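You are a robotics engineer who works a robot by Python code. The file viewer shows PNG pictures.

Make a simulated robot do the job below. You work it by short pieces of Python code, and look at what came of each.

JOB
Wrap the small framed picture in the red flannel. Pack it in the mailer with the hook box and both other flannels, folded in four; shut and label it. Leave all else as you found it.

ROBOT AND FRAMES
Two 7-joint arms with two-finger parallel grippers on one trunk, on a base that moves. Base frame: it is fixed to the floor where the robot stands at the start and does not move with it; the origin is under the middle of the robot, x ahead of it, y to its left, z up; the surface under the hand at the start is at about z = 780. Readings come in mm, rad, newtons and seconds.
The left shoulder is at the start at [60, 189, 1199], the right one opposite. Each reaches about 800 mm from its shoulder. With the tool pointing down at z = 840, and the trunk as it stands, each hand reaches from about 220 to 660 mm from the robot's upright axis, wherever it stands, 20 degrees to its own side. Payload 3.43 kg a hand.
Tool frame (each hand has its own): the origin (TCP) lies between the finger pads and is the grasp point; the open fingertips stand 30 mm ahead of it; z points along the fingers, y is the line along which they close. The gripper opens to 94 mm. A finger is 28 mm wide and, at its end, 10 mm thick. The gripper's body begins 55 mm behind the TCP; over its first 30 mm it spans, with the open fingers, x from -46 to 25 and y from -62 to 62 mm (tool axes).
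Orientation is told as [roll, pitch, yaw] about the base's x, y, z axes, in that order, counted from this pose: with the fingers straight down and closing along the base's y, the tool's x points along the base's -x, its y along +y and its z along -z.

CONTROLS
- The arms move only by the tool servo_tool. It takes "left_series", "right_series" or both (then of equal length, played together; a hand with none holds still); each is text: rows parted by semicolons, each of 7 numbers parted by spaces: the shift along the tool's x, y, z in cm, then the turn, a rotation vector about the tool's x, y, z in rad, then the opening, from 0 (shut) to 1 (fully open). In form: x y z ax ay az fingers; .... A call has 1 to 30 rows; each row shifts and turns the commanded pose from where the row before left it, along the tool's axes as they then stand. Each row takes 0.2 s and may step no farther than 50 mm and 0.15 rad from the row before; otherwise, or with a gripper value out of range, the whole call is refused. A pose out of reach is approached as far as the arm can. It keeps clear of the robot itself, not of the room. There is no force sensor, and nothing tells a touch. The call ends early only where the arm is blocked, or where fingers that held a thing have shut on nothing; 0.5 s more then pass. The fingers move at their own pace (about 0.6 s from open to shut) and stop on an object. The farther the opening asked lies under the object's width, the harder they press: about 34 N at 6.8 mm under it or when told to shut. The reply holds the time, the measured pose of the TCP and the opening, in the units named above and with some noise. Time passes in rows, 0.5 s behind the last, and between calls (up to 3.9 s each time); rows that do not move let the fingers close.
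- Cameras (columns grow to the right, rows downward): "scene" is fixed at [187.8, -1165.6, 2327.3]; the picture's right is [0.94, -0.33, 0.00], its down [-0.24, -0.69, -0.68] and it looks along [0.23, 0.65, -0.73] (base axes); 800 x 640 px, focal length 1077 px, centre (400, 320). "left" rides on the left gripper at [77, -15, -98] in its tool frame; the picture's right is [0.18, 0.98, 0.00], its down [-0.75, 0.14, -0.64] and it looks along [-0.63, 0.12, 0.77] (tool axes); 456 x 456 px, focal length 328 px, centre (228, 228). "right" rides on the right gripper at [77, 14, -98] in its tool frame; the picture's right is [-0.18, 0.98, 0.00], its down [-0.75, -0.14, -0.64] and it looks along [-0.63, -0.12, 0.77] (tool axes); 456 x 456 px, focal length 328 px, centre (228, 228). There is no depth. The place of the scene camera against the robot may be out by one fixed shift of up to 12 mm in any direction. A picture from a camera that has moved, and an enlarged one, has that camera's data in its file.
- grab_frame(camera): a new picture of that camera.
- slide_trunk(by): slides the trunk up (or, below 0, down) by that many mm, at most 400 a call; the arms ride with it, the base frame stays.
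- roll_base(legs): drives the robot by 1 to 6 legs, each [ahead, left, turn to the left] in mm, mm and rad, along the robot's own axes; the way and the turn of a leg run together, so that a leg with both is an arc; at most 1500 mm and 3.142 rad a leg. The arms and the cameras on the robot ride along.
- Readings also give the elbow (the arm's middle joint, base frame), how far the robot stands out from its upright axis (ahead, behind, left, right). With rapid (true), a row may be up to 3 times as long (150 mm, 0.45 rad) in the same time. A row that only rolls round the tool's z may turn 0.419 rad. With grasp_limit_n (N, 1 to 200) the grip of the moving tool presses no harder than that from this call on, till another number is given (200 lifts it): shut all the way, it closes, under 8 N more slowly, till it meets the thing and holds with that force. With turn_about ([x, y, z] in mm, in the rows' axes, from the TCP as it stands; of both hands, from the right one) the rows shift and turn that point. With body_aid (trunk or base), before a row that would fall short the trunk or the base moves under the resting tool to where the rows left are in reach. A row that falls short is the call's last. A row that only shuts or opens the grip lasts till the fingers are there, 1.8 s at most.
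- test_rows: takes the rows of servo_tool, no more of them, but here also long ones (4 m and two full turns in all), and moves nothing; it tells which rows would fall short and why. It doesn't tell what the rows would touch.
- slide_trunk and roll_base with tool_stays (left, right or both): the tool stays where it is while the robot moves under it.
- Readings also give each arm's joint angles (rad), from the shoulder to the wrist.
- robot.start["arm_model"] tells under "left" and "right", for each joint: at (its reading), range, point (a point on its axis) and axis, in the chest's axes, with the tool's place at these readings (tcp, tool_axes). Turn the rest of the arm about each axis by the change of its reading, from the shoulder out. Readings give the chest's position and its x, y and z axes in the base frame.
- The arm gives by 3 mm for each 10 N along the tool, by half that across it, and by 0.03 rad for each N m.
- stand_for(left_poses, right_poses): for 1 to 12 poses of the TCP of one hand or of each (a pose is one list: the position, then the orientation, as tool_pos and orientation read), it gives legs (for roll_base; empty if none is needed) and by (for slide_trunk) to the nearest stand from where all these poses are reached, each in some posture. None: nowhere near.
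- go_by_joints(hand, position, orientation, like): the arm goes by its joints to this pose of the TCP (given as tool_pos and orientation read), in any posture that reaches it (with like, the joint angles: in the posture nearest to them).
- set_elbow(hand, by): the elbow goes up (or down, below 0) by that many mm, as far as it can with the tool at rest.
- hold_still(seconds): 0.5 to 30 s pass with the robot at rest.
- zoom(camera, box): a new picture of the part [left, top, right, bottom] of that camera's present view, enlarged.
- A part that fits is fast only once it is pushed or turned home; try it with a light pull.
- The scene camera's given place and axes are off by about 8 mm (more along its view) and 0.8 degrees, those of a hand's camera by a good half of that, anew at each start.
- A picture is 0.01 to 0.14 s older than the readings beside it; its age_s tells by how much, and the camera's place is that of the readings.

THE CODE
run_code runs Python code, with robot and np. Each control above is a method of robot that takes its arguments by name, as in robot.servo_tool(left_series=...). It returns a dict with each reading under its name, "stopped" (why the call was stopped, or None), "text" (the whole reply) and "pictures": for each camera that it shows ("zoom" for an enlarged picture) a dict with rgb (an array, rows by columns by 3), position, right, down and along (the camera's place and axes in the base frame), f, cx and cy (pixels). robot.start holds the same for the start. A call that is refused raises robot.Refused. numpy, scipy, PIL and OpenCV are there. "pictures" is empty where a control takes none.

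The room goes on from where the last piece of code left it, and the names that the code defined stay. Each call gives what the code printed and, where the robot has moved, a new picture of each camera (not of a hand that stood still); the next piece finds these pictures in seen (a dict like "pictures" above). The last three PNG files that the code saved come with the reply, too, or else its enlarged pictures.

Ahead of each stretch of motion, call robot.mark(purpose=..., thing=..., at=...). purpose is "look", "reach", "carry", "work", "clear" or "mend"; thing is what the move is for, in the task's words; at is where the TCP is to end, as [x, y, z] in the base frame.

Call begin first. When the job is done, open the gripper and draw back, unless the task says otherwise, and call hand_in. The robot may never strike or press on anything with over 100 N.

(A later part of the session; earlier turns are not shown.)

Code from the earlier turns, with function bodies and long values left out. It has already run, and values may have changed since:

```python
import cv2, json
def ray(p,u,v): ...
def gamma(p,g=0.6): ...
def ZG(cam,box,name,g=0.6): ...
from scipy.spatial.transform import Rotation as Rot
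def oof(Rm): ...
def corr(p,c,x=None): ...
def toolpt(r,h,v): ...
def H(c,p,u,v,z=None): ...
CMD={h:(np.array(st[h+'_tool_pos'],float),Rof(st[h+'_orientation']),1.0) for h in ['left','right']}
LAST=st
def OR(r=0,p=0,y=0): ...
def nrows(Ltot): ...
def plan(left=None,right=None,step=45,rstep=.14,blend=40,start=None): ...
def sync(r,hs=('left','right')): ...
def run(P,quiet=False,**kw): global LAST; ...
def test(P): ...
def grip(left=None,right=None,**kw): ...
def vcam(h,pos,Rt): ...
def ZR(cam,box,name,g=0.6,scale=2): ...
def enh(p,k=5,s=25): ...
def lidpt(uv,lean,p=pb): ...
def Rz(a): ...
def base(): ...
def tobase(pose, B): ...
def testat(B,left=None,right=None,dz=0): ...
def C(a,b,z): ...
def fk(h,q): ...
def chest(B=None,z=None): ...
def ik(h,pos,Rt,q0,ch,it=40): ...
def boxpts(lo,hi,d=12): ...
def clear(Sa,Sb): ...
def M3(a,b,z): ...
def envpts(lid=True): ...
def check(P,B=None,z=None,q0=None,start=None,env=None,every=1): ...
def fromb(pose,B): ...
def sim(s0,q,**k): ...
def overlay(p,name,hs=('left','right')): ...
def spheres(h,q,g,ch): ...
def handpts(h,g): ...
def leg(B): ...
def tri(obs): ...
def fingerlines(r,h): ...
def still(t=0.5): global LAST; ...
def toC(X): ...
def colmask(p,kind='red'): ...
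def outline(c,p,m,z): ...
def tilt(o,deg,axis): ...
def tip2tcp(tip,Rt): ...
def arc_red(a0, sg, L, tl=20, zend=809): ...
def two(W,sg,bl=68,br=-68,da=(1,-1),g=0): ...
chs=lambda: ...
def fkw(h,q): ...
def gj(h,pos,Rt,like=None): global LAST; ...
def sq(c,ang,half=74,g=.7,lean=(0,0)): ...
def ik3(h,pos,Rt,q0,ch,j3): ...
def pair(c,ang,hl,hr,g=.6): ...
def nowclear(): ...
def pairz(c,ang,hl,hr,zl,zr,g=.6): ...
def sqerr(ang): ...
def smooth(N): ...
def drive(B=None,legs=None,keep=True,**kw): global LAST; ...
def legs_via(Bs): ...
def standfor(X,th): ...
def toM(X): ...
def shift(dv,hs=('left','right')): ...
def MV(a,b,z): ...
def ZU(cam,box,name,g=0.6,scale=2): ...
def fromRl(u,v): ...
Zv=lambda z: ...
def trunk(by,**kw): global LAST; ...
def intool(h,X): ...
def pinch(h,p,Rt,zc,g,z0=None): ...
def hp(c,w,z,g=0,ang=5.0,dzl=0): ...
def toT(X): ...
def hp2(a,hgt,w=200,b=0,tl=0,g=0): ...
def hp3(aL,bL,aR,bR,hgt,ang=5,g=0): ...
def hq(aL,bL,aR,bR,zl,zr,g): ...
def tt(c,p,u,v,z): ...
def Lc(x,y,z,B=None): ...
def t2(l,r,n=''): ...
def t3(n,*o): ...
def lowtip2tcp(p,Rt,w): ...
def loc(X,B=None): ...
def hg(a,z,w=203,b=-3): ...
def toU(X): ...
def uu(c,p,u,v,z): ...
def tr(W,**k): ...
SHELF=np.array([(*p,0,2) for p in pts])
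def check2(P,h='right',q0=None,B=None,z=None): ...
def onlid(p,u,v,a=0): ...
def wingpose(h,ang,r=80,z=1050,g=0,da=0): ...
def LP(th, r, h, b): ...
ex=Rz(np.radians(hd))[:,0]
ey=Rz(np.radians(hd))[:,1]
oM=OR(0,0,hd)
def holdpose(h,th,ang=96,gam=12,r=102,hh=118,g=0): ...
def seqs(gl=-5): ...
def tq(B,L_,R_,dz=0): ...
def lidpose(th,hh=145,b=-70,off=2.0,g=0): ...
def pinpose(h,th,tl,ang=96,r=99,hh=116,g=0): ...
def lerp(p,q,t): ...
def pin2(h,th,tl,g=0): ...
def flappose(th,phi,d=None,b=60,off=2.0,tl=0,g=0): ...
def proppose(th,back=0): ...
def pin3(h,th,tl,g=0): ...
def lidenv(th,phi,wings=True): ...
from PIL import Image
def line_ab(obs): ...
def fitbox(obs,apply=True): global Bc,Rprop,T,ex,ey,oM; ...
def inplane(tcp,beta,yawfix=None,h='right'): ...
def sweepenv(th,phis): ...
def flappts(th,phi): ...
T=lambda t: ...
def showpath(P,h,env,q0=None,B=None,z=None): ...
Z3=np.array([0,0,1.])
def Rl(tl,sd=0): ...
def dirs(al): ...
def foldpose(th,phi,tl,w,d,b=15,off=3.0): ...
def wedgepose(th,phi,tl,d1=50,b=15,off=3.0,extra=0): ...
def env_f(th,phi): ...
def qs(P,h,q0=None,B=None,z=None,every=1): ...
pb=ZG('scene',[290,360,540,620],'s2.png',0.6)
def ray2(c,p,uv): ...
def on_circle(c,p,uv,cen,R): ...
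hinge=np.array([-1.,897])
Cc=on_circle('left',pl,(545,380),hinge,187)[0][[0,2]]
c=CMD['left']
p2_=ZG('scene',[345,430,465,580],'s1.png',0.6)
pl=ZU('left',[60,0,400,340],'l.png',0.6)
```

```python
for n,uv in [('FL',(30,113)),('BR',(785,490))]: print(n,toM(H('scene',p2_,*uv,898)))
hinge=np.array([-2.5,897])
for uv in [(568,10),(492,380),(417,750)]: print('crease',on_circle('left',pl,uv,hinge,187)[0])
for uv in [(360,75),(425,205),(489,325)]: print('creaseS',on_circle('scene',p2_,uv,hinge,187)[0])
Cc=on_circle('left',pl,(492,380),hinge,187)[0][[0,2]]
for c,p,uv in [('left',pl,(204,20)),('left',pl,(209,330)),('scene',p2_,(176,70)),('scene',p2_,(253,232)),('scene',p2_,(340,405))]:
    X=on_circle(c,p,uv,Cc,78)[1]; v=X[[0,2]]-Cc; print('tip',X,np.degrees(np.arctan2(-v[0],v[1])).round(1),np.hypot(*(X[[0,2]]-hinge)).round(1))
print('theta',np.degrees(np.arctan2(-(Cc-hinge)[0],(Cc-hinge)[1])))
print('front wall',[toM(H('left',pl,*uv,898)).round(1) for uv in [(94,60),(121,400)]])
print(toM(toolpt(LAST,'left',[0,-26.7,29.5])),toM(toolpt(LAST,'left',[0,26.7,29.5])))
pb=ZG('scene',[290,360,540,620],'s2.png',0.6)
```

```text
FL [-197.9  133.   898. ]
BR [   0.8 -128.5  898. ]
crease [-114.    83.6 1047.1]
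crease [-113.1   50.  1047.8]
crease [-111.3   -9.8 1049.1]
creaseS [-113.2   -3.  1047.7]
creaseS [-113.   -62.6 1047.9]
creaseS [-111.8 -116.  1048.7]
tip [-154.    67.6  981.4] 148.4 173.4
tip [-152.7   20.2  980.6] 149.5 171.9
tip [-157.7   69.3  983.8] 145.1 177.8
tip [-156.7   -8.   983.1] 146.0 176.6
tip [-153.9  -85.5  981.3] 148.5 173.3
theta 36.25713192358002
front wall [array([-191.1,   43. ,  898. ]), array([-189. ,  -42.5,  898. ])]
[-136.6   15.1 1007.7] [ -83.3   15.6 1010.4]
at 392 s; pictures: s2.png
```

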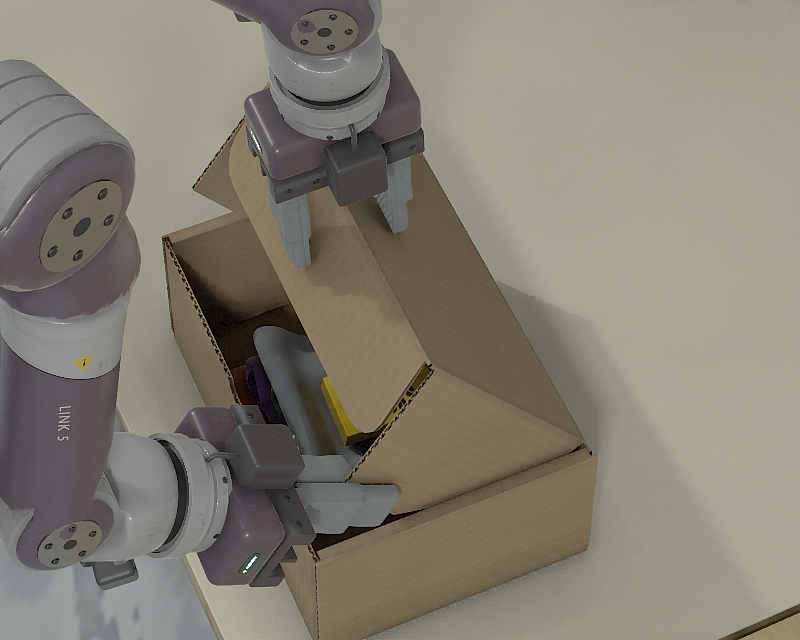

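```python
c=CMD['right']
robot.mark(purpose='clear',thing='right wing of the mailer lid',at=list(c[0]-c[1][:,2]*60))
st=dict(CMD); st['right']=(c[0],c[1],0.22)
back1=(c[0]-c[1][:,2]*55,c[1],0.22); back2=(c[0]-c[1][:,2]*85-ey*60+Z3*15,c[1],0.3)
P=plan(right=[back1,back2],start=st,step=30,blend=15)
P['right']=[st['right']]+P['right']
check(P,env=env_f(36.3,112)); test(P)
r=run(P)
pb=ZG('scene',[290,360,540,620],'s2.png',0.6)
```

```text
7 rows {'arms': (60, 2, 'elbow', 'elbow'), 'envright': (18, 0, 'finger', 'wall'), 'lowright': (909, 0, 'cam')}
7 rows: every row is in reach
right [ 382.4 -432.3 1003.9] [  0.2 -57.7   2.4] w 27.3 err [-0.1 -1.3  1. ] j [-0.18, 0.4, 0.9, 2.2, 0.2, -1.35, 0.08]
t 395.1 stopped None base [-22.7, -302.9, 0.089] chest z 1223.6
at 395 s; pictures: scene, right, s2.png
```

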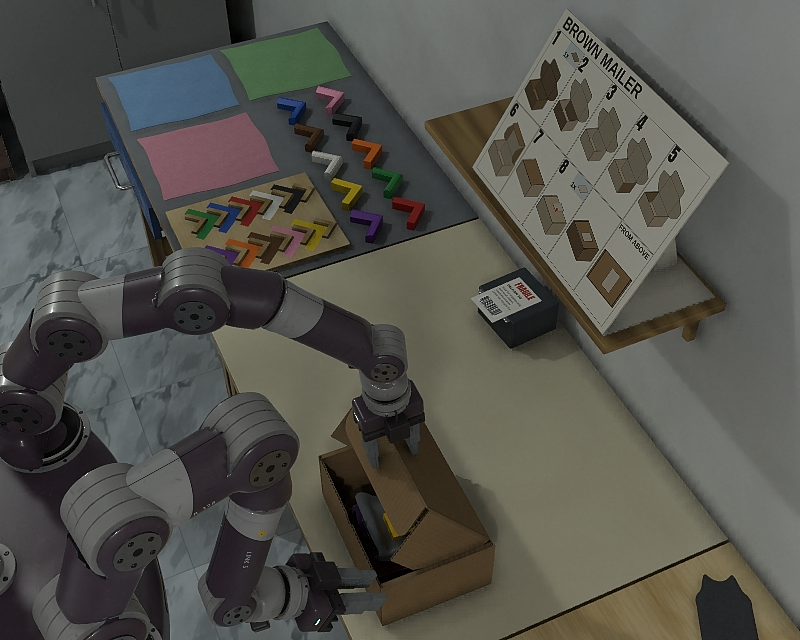

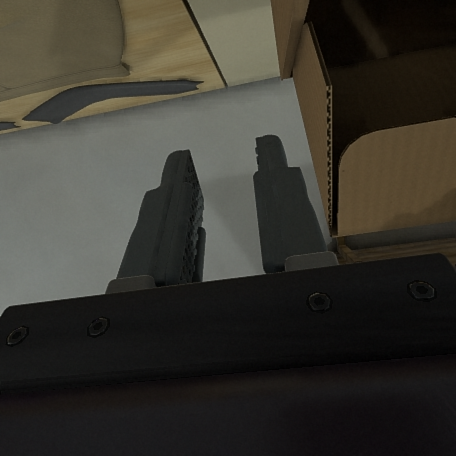

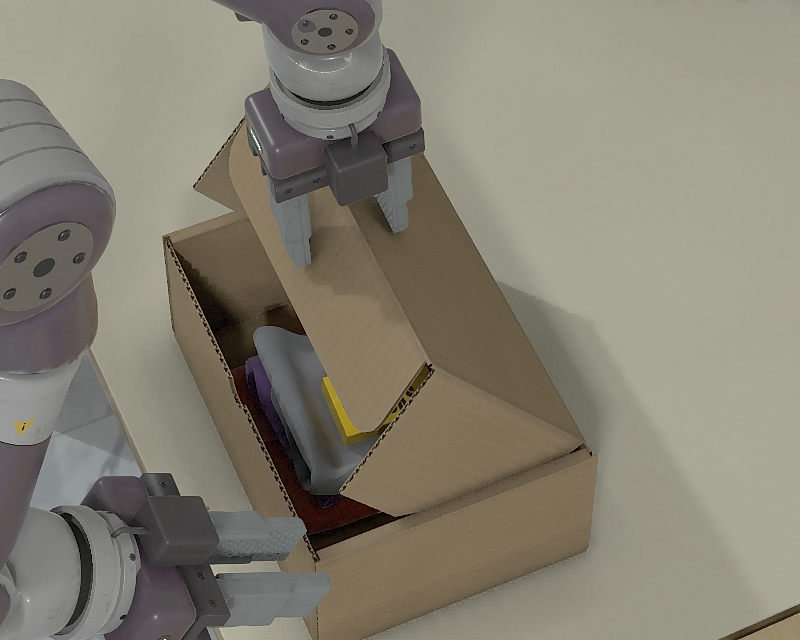

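```python
fitbox([((-188.5,-131),H('scene',pb,315,561,898)),((0,-133),H('scene',pb,595,455,898)),((-188.5,133),H('scene',pb,163,237,898))])
yaw0=np.degrees(oof(oM))[2]
L0=CMD['left']; print(toM(L0[0]),np.degrees(oof(L0[1])))
HG=M3(-1.5,0,897)
def carry(dth,sd=0):
    R1=Rot.from_rotvec(-ey*np.radians(dth)).as_matrix(); return HG+R1@(L0[0]-HG),R1@L0[1],L0[2]
C1=[carry(d) for d in np.arange(2,35.1,2)]
q=qs(C1,'left',every=2); test({'left':C1})
print('trunk -130'); q=qs(C1[8:],'left',z=LAST['chest position'][2]-130,every=2)
check({'left':C1},env=np.zeros((0,5)))
```

```text
origin [ 606.6 -234. ] heading 3.87 res [[0.3, 0.4], [-0.4, 0.0], [0.1, -0.4]] shift [-4.9  5.1  0. ]
[-106.3   13.3 1038.5] [  3.   -0.1 -87.3]
0 [-111.   13. 1035.] -0.35 0.59 0.57 1.12 -0.04 0.78 -1.24 0 w 54
2 [-120.   13. 1027.] -0.36 0.51 0.64 1.20 -0.08 0.64 -1.19 0 w 54
4 [-129.   13. 1018.] -0.38 0.45 0.71 1.27 -0.16 0.51 -1.10 0 w 54
6 [-137.   13. 1009.] -0.40 0.39 0.79 1.32 -0.28 0.38 -0.96 0 w 54
8 [-145.   13.  999.] -0.42 0.32 0.91 1.32 -0.50 0.29 -0.73 0 w 54
10 [-152.   13.  989.] -0.44 0.21 1.13 1.22 -0.76 0.25 -0.46 0 w 54
12 [-158.   13.  978.] -0.46 0.08 1.41 1.04 -0.98 0.25 -0.23 0 w 54
14 [-163.   13.  967.] -0.49 0.03 1.55 0.98 -1.35 0.25 0.15 0 w 54
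16 [-167.   13.  956.] -0.51 0.07 1.54 1.04 -1.90 0.30 0.72 0 w 54
17 rows: every row is in reach
trunk -130
0 [-145.   13.  999.] -0.42 0.13 0.70 1.43 -0.26 0.56 -1.00 0 w 54
2 [-152.   13.  989.] -0.44 0.06 0.78 1.48 -0.40 0.45 -0.85 0 w 54
4 [-158.   13.  978.] -0.46 -0.01 0.89 1.49 -0.60 0.37 -0.63 0 w 54
6 [-163.   13.  967.] -0.49 -0.12 1.08 1.43 -0.85 0.33 -0.37 0 w 54
8 [-167.   13.  956.] -0.51 -0.25 1.32 1.32 -1.07 0.32 -0.15 0 w 54
17 rows {'arms': (107, 14, 'body', 'body'), 'lowleft': (972, 16, 'body')}
at 395 s; pictures: scene
```

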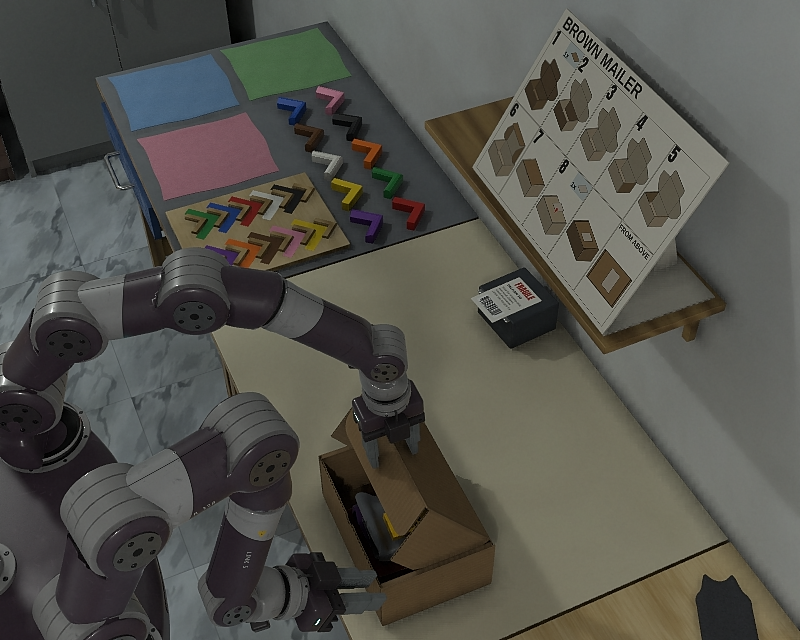

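```python
robot.mark(purpose='work',thing='mailer lid',at=list(carry(35)[0]))
r=run({'left':[carry(d) for d in (3,6,9,12,15,17.5,20,22,24,26)]})
p2_=ZG('scene',[300,420,500,600],'s1.png',0.6)
pl=ZU('left',[0,0,400,340],'l.png',0.6)
pr=robot.grab_frame(camera='right')['pictures']['right']; Image.fromarray(gamma(pr,.55)).resize((912,912),Image.LANCZOS).save('r.png')
```

```text
left [ 449.  -230.6  978.3] [ 29.1   0.1 -87.1] w 54.0 err [0.6 0.8 0. ] j [-0.46, 0.06, 1.43, 1.04, -0.97, 0.24, -0.24]
t 397.6 stopped None base [-22.7, -302.9, 0.089] chest z 1223.6
at 398 s; pictures: scene, left, s1.png, l.png, r.png
```

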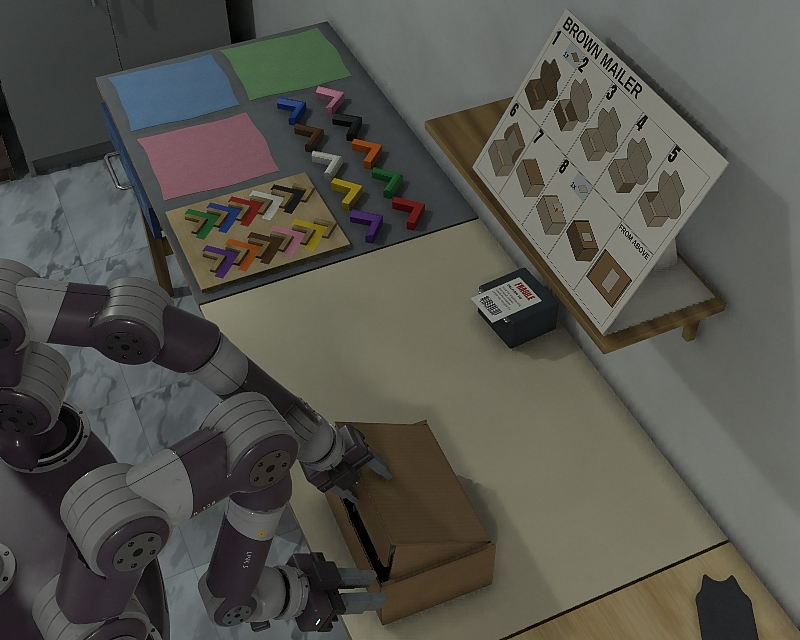

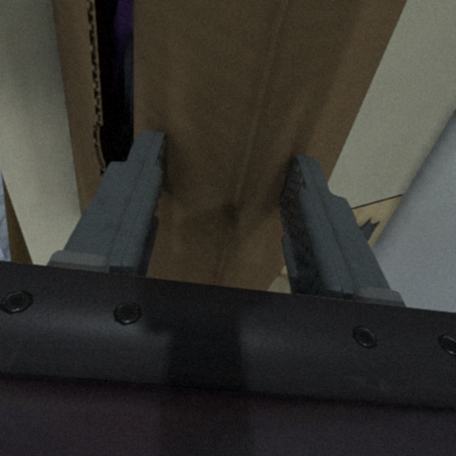

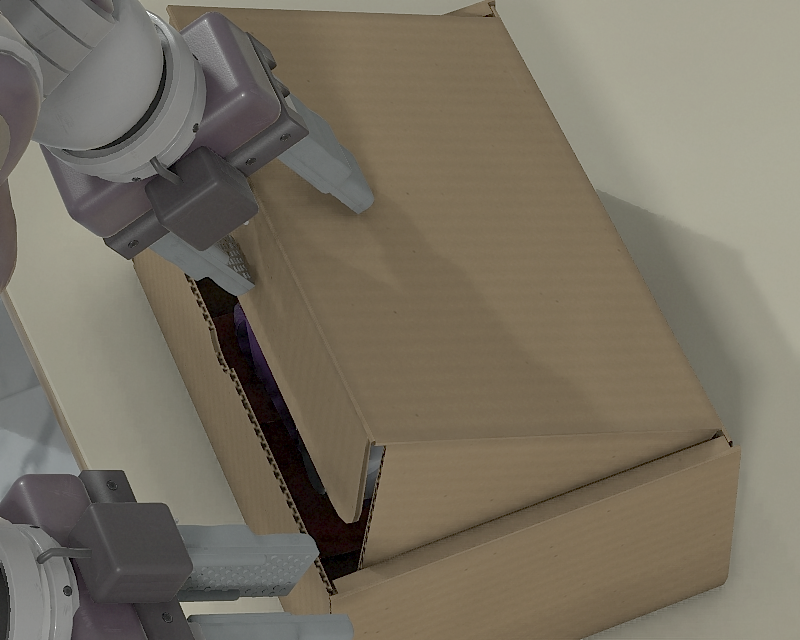

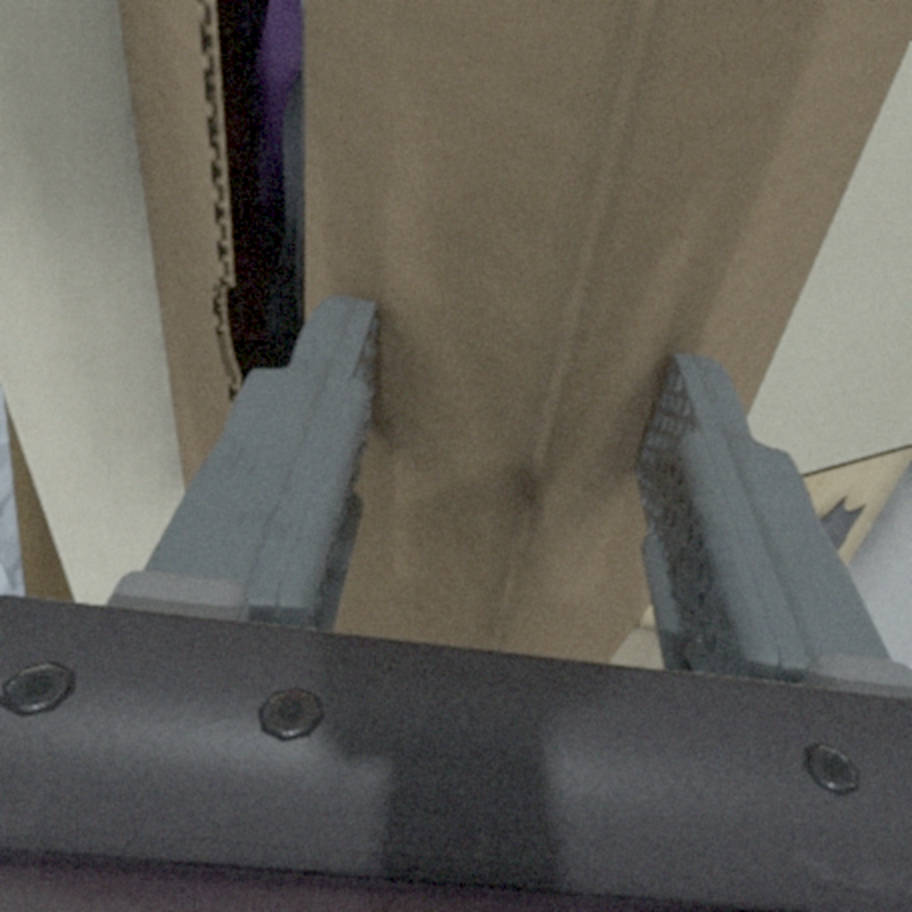

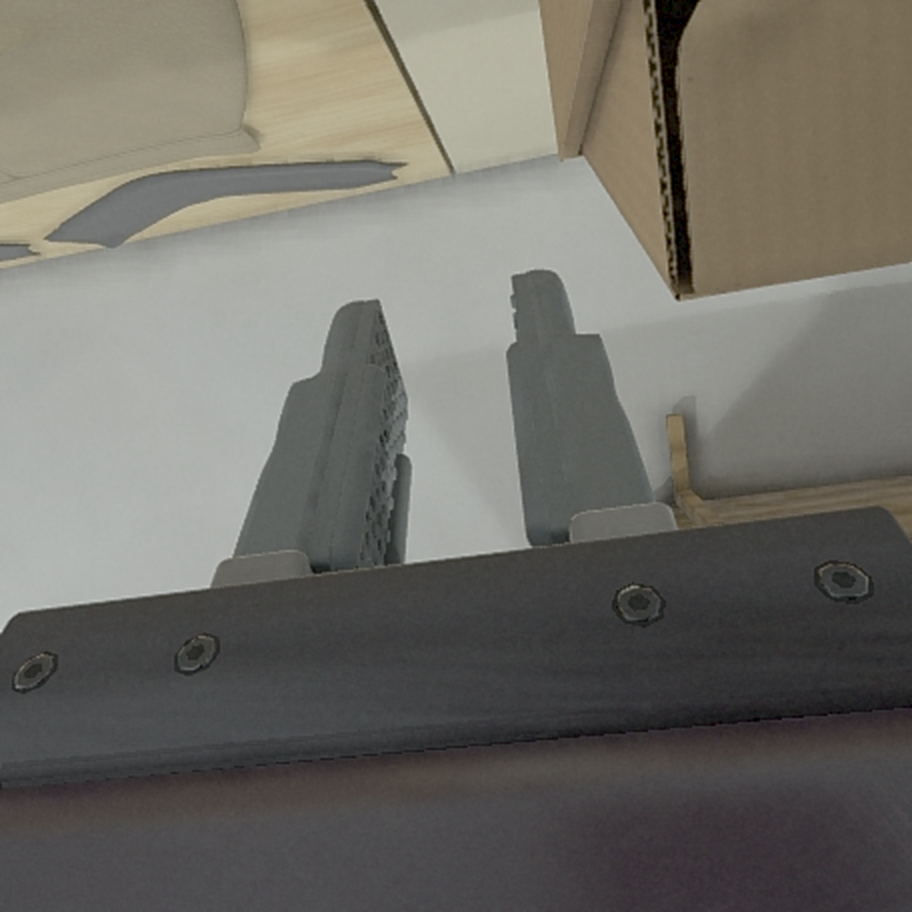

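```python
print('near outer tip z at 35:',toM(carry(35)[0]+carry(35)[1]@[0,-37,30]))
r=run({'left':[carry(d) for d in (28,30,31.8,33.4,34.8)]})
p2_=ZG('scene',[300,420,500,600],'s1.png',0.6)
pl=ZU('left',[0,0,400,340],'l.png',0.6)
```

```text
near outer tip z at 35: [-179.2   14.   906.4]
left [ 438.2 -231.5  953. ] [ 38.    0.4 -87.3] w 53.9 err [ 0.4  0.6 -0.4] j [-0.51, 0.01, 1.66, 0.95, -1.85, 0.3, 0.67]
t 399.0 stopped None base [-22.7, -302.9, 0.091] chest z 1223.3
at 399 s; pictures: scene, left, s1.png, l.png
```

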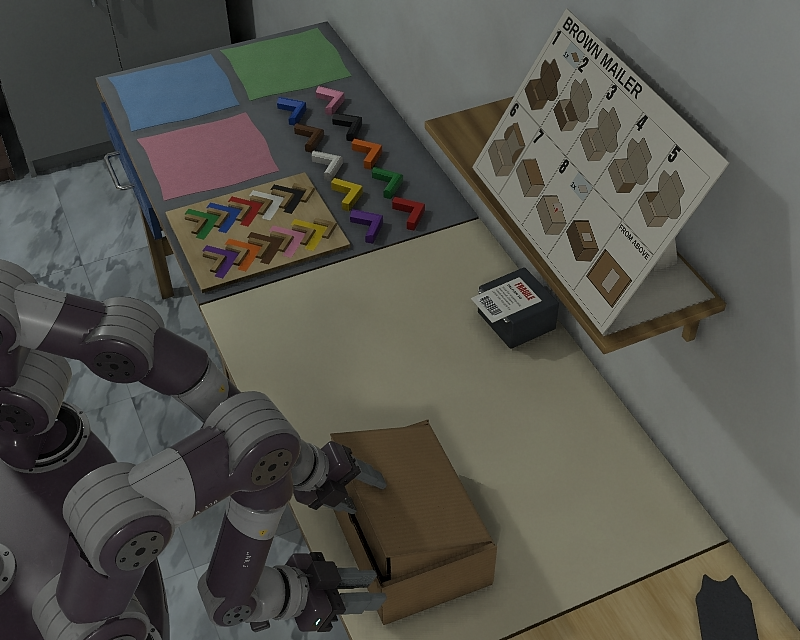

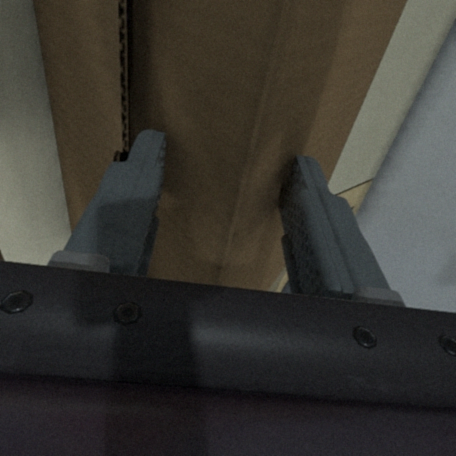

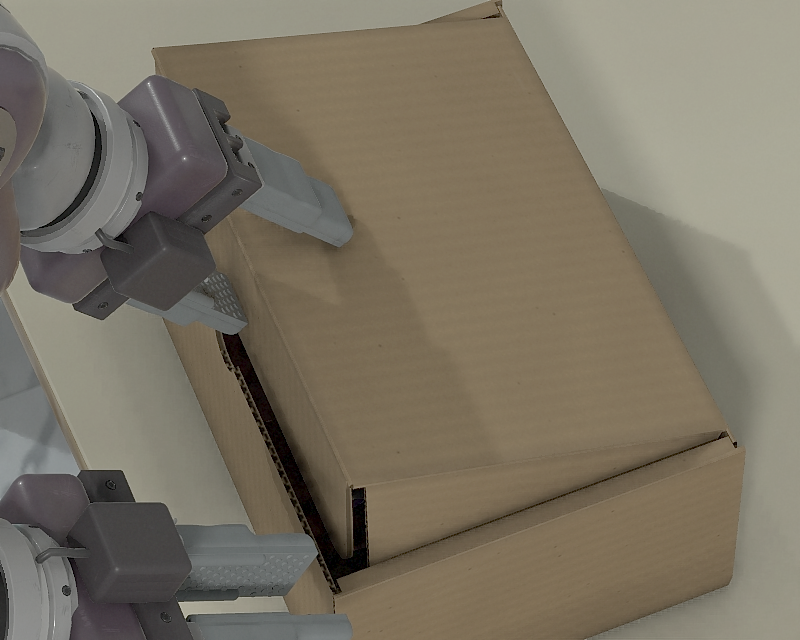

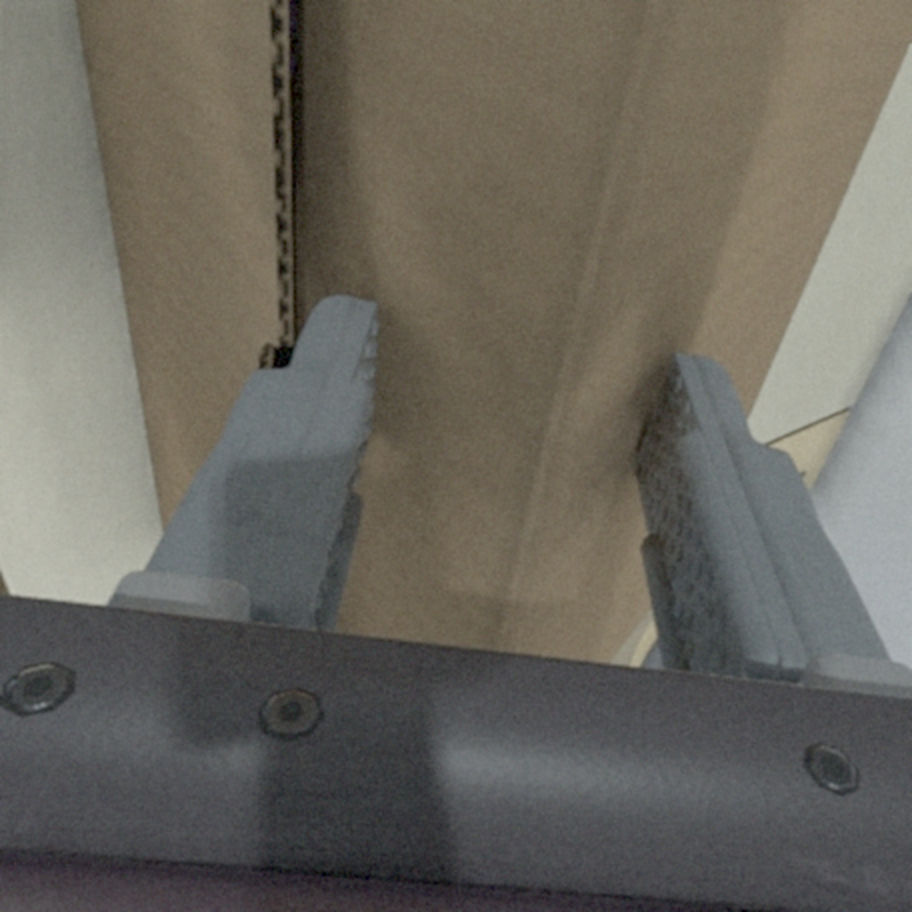

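```python
c=CMD['left']; far=c[0]+c[1]@[0,27,29.5]; print(toM(far))
def farpose(F,tl,w):
    Rt=tilt(c[1],38-tl,ey); return F-Rt@[0,w/2,29.5],Rt,w/94
rows=[farpose(far,tl,w) for tl,w in [(34.5,57),(31,61),(28,67),(25,74),(22,82),(19,88)]]
def rot(F,d): return HG+Rot.from_rotvec(-ey*np.radians(d)).as_matrix()@(F-HG)
rad=np.hypot(*(toM(far)[[0,2]]-[-1.5,897])); ang=np.degrees(np.arctan2(toM(far)[2]-897,-toM(far)[0]-1.5)); print(rad,ang)
dend=ang-np.degrees(2.5/rad)
rows+=[farpose(rot(far,d),tl,88) for d,tl in zip(np.linspace(0,dend,7)[1:],np.linspace(19,12,7)[1:])]
for p,Rt,g in rows: print(toM(p+Rt@[0,g*47,29.5]).round(0),toM(p+Rt@[0,-g*47-10,29.5]).round(0),toM(p+Rt@[0,-g*47,29.5]).round(0))
q=qs(rows,'left'); test({'left':rows}); check({'left':rows},env=np.zeros((0,5)))
```

```text
[-128.9   12.7  946.6]
136.7015436581246 21.284476078602488
[-129.   13.  947.] [-184.   14.  909.] [-176.   14.  915.]
[-129.   13.  947.] [-190.   14.  910.] [-181.   14.  915.]
[-129.   13.  947.] [-197.   14.  911.] [-188.   14.  915.]
[-129.   13.  947.] [-205.   14.  911.] [-196.   14.  916.]
[-129.   13.  947.] [-214.   15.  912.] [-205.   14.  916.]
[-129.   13.  947.] [-222.   15.  915.] [-212.   14.  918.]
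[-132.   13.  939.] [-225.   15.  909.] [-215.   14.  912.]
[-134.   13.  931.] [-228.   15.  904.] [-218.   14.  906.]
[-136.   13.  923.] [-230.   15.  898.] [-220.   14.  900.]
[-137.   13.  916.] [-232.   15.  892.] [-222.   14.  894.]
[-138.   13.  908.] [-233.   15.  886.] [-224.   14.  888.]
[-138.   13.  899.] [-234.   15.  879.] [-224.   14.  882.]
0 [-169.   13.  955.] -0.50 0.09 1.49 1.06 -1.75 0.26 0.57 0 w 57
1 [-170.   13.  956.] -0.49 0.17 1.33 1.18 -1.66 0.23 0.48 0 w 61
2 [-172.   13.  957.] -0.48 0.24 1.18 1.28 -1.58 0.20 0.40 0 w 67
3 [-175.   14.  958.] -0.47 0.33 1.00 1.40 -1.49 0.18 0.31 0 w 74
4 [-178.   14.  959.] -0.46 0.43 0.80 1.53 -1.40 0.16 0.21 0 w 82
5 [-180.   14.  960.] -0.45 0.57 0.54 1.69 -1.27 0.14 0.08 0 w 88
6 [-182.   14.  954.] -0.45 0.61 0.49 1.71 -1.24 0.13 0.06 0 w 88
7 [-184.   14.  947.] -0.45 0.66 0.43 1.74 -1.21 0.12 0.02 0 w 88
8 [-186.   14.  940.] -0.44 0.72 0.36 1.77 -1.17 0.11 -0.02 0 w 88
9 [-187.   14.  933.] -0.44 0.79 0.27 1.81 -1.11 0.11 -0.08 0 w 88
10 [-187.   14.  926.] -0.44 0.87 0.16 1.85 -1.03 0.10 -0.15 0 w 88
11 [-187.   14.  919.] -0.43 0.96 0.03 1.90 -0.92 0.10 -0.27 0 w 88
12 rows: every row is in reach
12 rows {'arms': (81, 11, 'elbow', 'elbow'), 'lowleft': (964, 11, 'body')}
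at 399 s; pictures: scene
```

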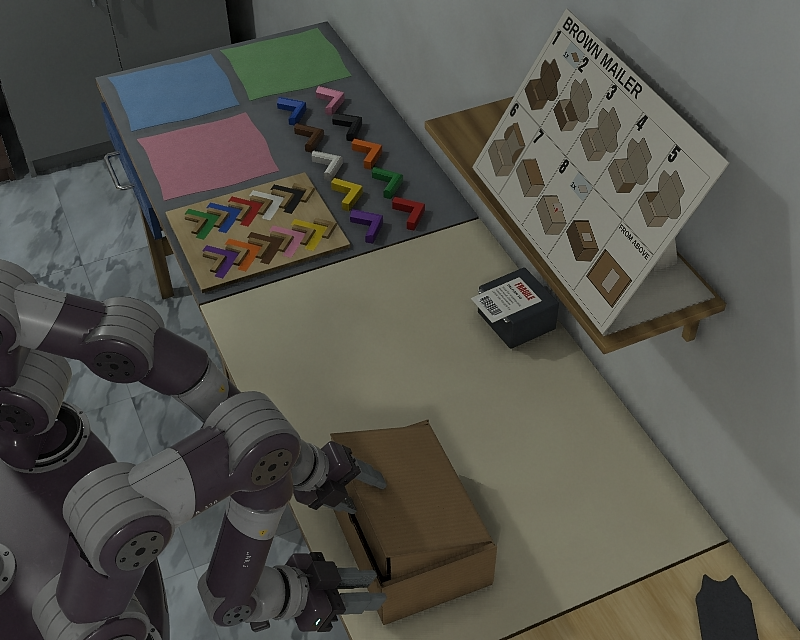

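```python
rows=[farpose(far,tl,w) for tl,w in [(34.5,57),(31,61),(28,67),(25,74),(22,82),(19,88)]]
rows+=[farpose(rot(far,d),tl,88) for d,tl in zip(np.linspace(0,dend,8)[1:],np.linspace(19,2,8)[1:])]
test({'left':rows})
robot.mark(purpose='work',thing='mailer lid',at=list(rows[-1][0]))
r=run({'left':rows})
p2_=ZG('scene',[300,410,520,630],'s1.png',0.6)
pl=ZU('left',[0,0,400,340],'l.png',0.6)
pr=robot.grab_frame(camera='right')['pictures']['right']; Image.fromarray(gamma(pr,.55)).resize((912,912),Image.LANCZOS).save('r.png')
```

```text
13 rows: every row is in reach
left [ 424.2 -232.5  927. ] [  1.8   0.  -87.6] w 88.3 err [ 1.1  0.2 -0.6] j [-0.39, 1.06, -0.16, 1.86, -0.03, 0.35, -1.2]
t 402.0 stopped None base [-22.7, -302.9, 0.089] chest z 1223.2
at 402 s; pictures: scene, left, s1.png, l.png, r.png
```

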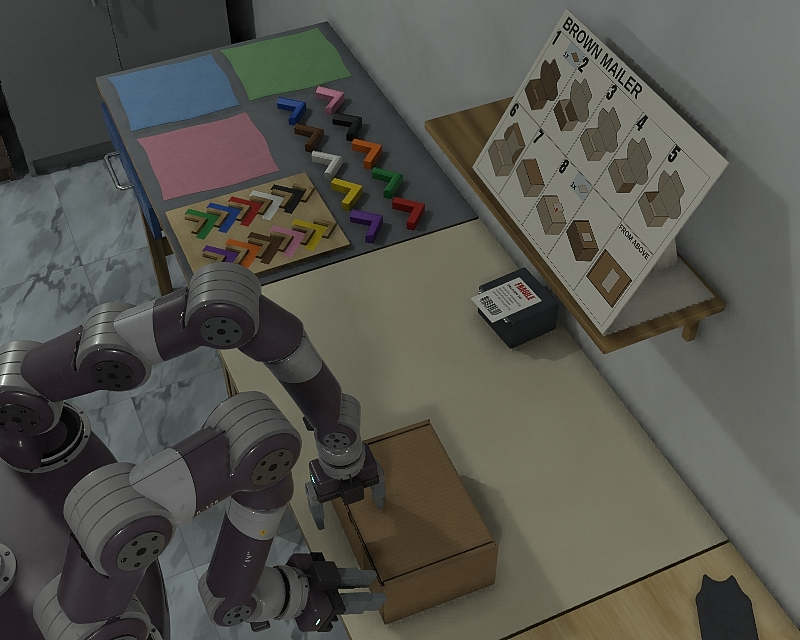

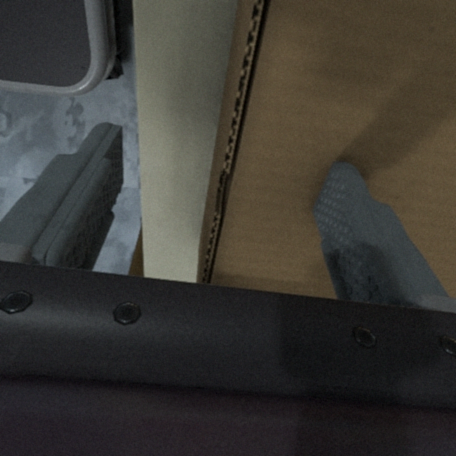

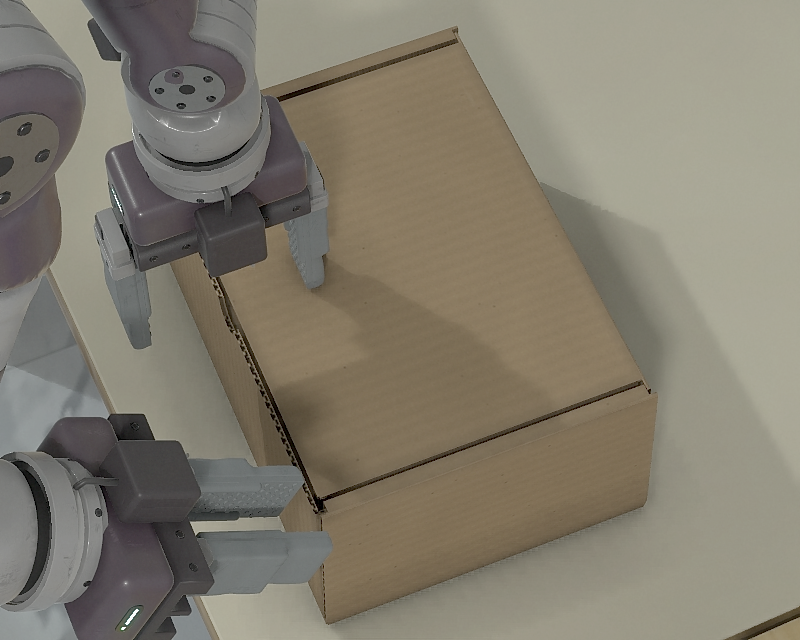

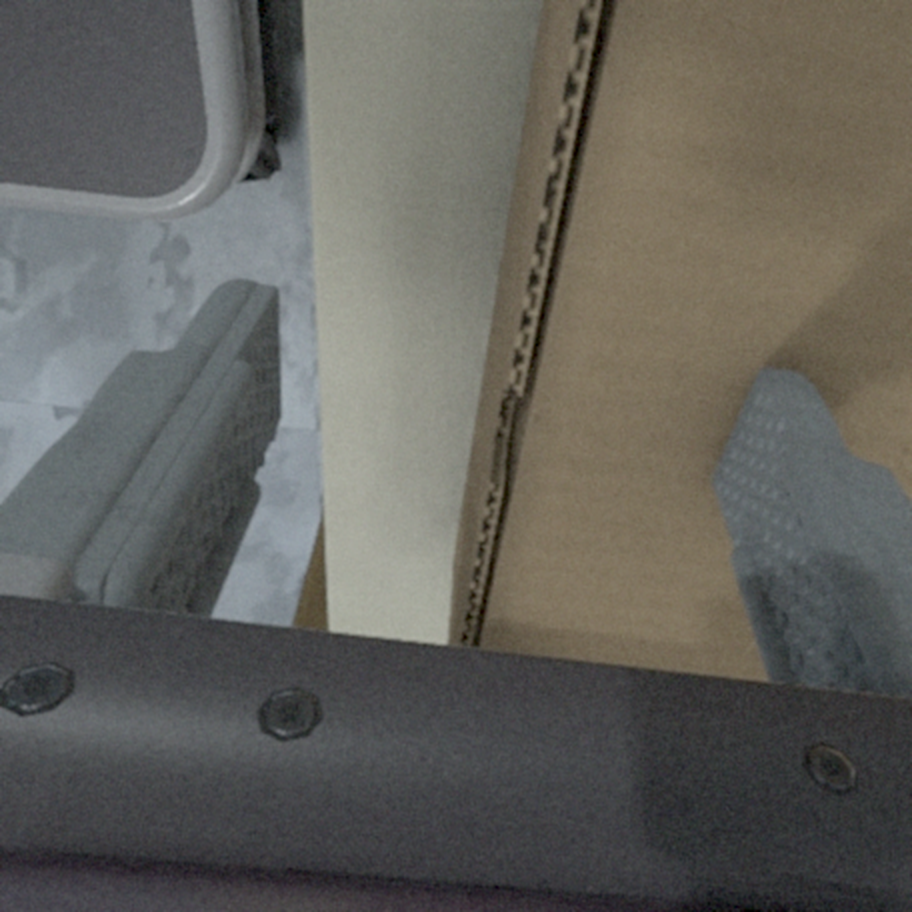

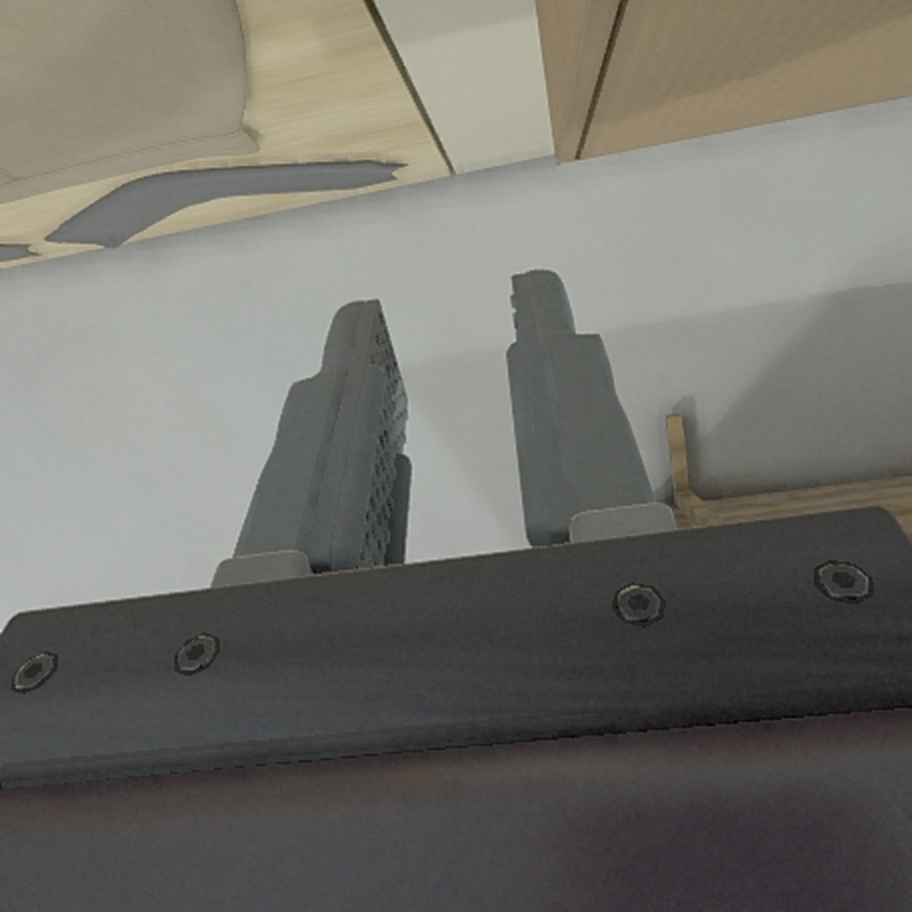

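```python
pa=ZG('scene',[360,530,510,630],'s1.png',0.6)
pd=ZG('scene',[450,250,575,360],'s2.png',0.7)
pc=ZG('scene',[525,170,660,320],'c.png',0.8)
```

```text
at 402 s; pictures: s1.png, s2.png, c.png
```

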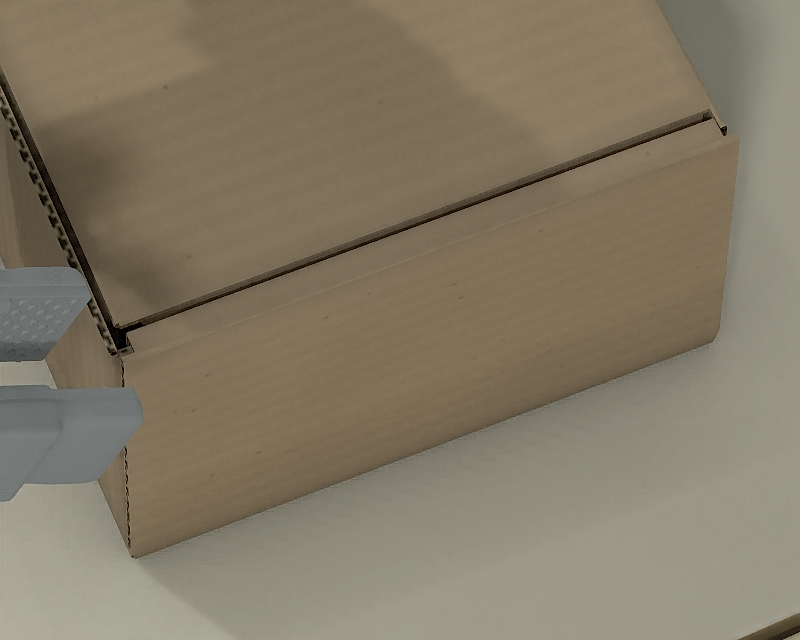

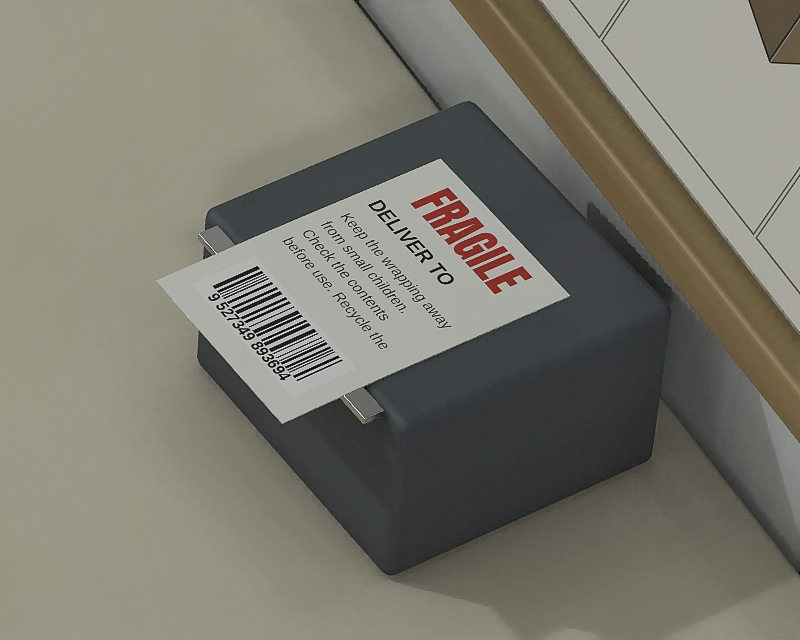

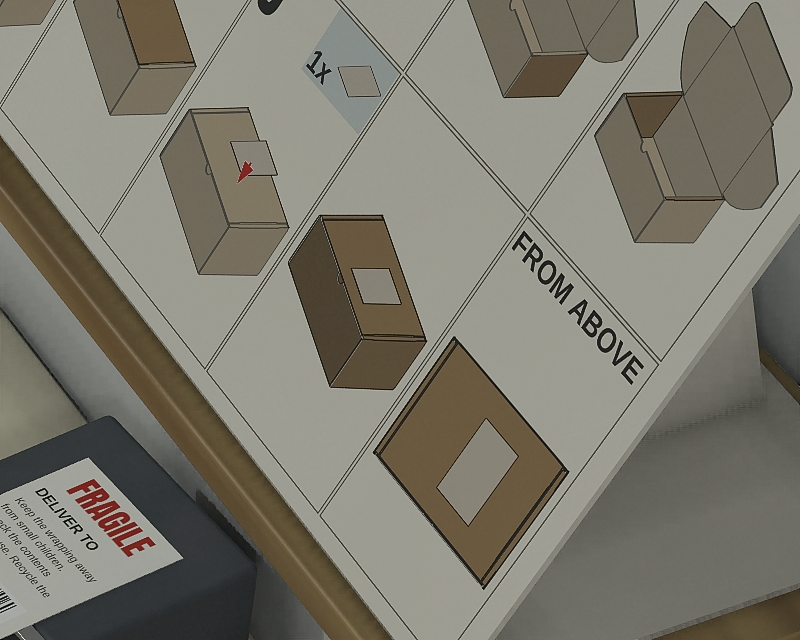

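```python
c=CMD['left']
upL=(c[0]+Z3*75+ey*45,c[1],0.35)
robot.mark(purpose='clear',thing='mailer lid',at=list(upL[0]))
P=plan(left=[(c[0]+Z3*30,c[1],c[2]),upL],blend=20,step=35)
r=run(P)
pa=ZG('scene',[300,410,520,630],'s1.png',0.6)
pa2=ZG('scene',[360,530,510,630],'s2.png',0.6)
```

```text
left [ 420.7 -187.6 1002.3] [  1.8  -0.2 -87.5] w 52.2 err [ 0.7  0.2 -0.3] j [-0.29, 0.85, -0.18, 1.98, -0.01, 0.45, -1.32]
t 403.3 stopped None base [-22.7, -302.9, 0.089] chest z 1223.2
at 404 s; pictures: scene, left, s1.png, s2.png
```

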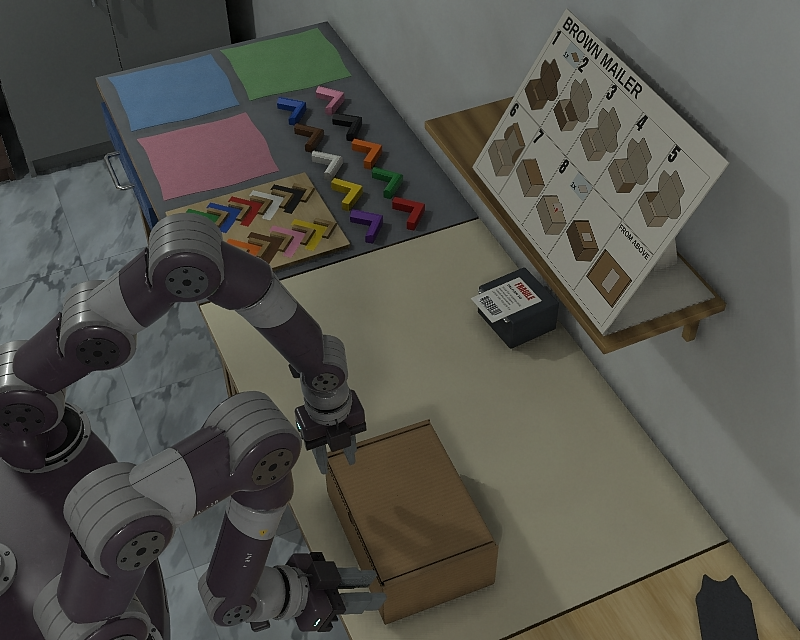

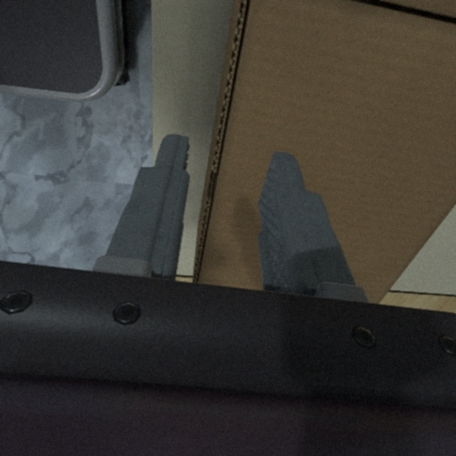

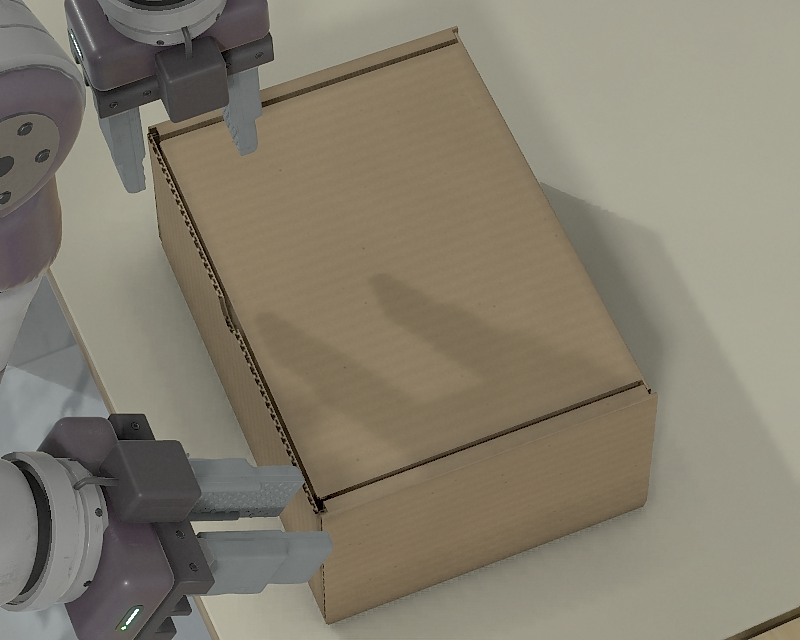

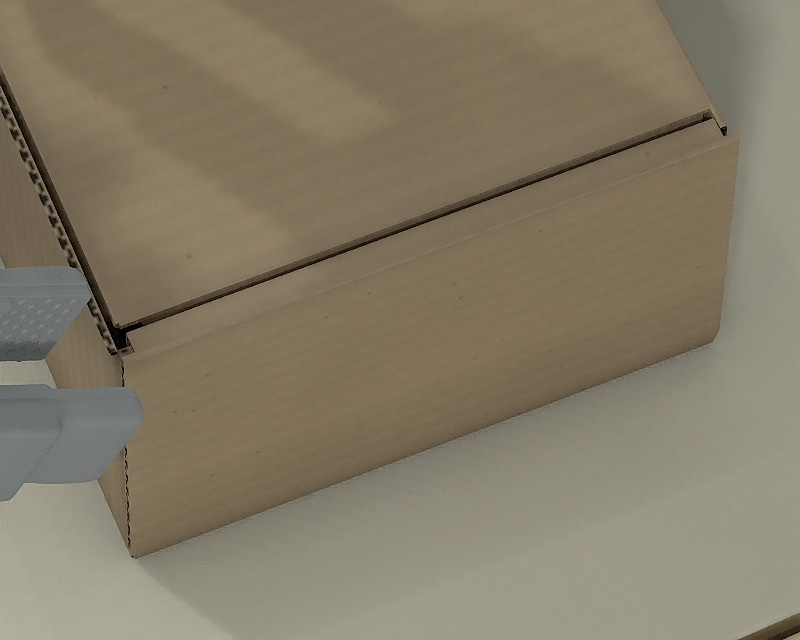

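```python
fitbox([((-188.5,-131),H('scene',pa,322,514,898)),((0,-133),H('scene',pa,657,394,898)),((-188.5,133),H('scene',pa,149,128,898)),((0,133),H('scene',pa,457,27,898))])
yaw0=np.degrees(oof(oM))[2]
Hm=cv2.getPerspectiveTransform(np.float32([(455,337),(569,471),(485,589),(373,453)]),np.float32([(0,133),(0,-133),(-188.5,-133),(-188.5,133)]))
lab=cv2.perspectiveTransform(np.float32([[(487,418),(519,455),(470,526),(437,489)]]),Hm)[0]; print(lab.round(0),lab.mean(0))
LC=[H('scene',pd,*uv,855) for uv in [(157,281),(281,423),(569,295),(441,159)]]; print(np.array(LC).round(1))
B1=(140,-100,0.089)
ch=chest(B1); 
for h in ('left','right'):
    S=spheres(h,np.array(LAST[h+'_joint angles']),0.4,ch); print(h,'low',(S[:,2]-S[:,3]).min().round(),'shelf',clear(S,SHELF)[0].round())
```

```text
origin [ 614.4 -236.4] heading 2.76 res [[0.8, 0.9], [-0.8, 0.6], [1.1, -0.7], [-1.0, -0.8]] shift [ 7.6 -2.9  0. ]
[[ -38.   18.]
 [ -37.  -56.]
 [-150.  -58.]
 [-152.   17.]] [-94.4 -19.7]
[[801.9 181.4 855. ]
 [815.3 107.  855. ]
 [928.3 128.7 855. ]
 [914.7 202.8 855. ]]
left low 973.0 shelf 147.0
right low 972.0 shelf 273.0
at 404 s; pictures: none, as the robot has not moved
```

```python
LE=(LC[0]+LC[1])/2; LD=((LC[2]+LC[3])/2-LE); LD/=np.linalg.norm(LD); hd=np.degrees(np.arctan2(LD[1],LD[0])); print(LE,hd)
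def Rlab(tl,hd): 
    return Rz(np.radians(hd))@tilt(OR(0,0,-90),-tl,[0,1,0])
Rg=Rlab(80,hd); pg=tip2tcp(LE+LD*19,Rg)
robot.mark(purpose='reach',thing='label',at=list(pg))
r=drive(B1)
```

```text
[808.6 144.2 855. ] 10.832053934121875
left [ 581.    13.7 1001.6] [  1.6  -0.3 -87.3] w 34.2 err [ 6.6 -1.  -1. ] j [-0.28, 0.85, -0.18, 1.98, -0.01, 0.46, -1.32]
right [ 542.7 -230.8 1003.1] [  0.2 -57.6   2.4] w 27.3 err [ 5.4 -2.3  0.2] j [-0.19, 0.42, 0.87, 2.21, 0.2, -1.36, 0.09]
t 406.2 stopped None base [131.9, -101.2, 0.091] chest z 1222.9
at 406 s; pictures: scene, right, left
```

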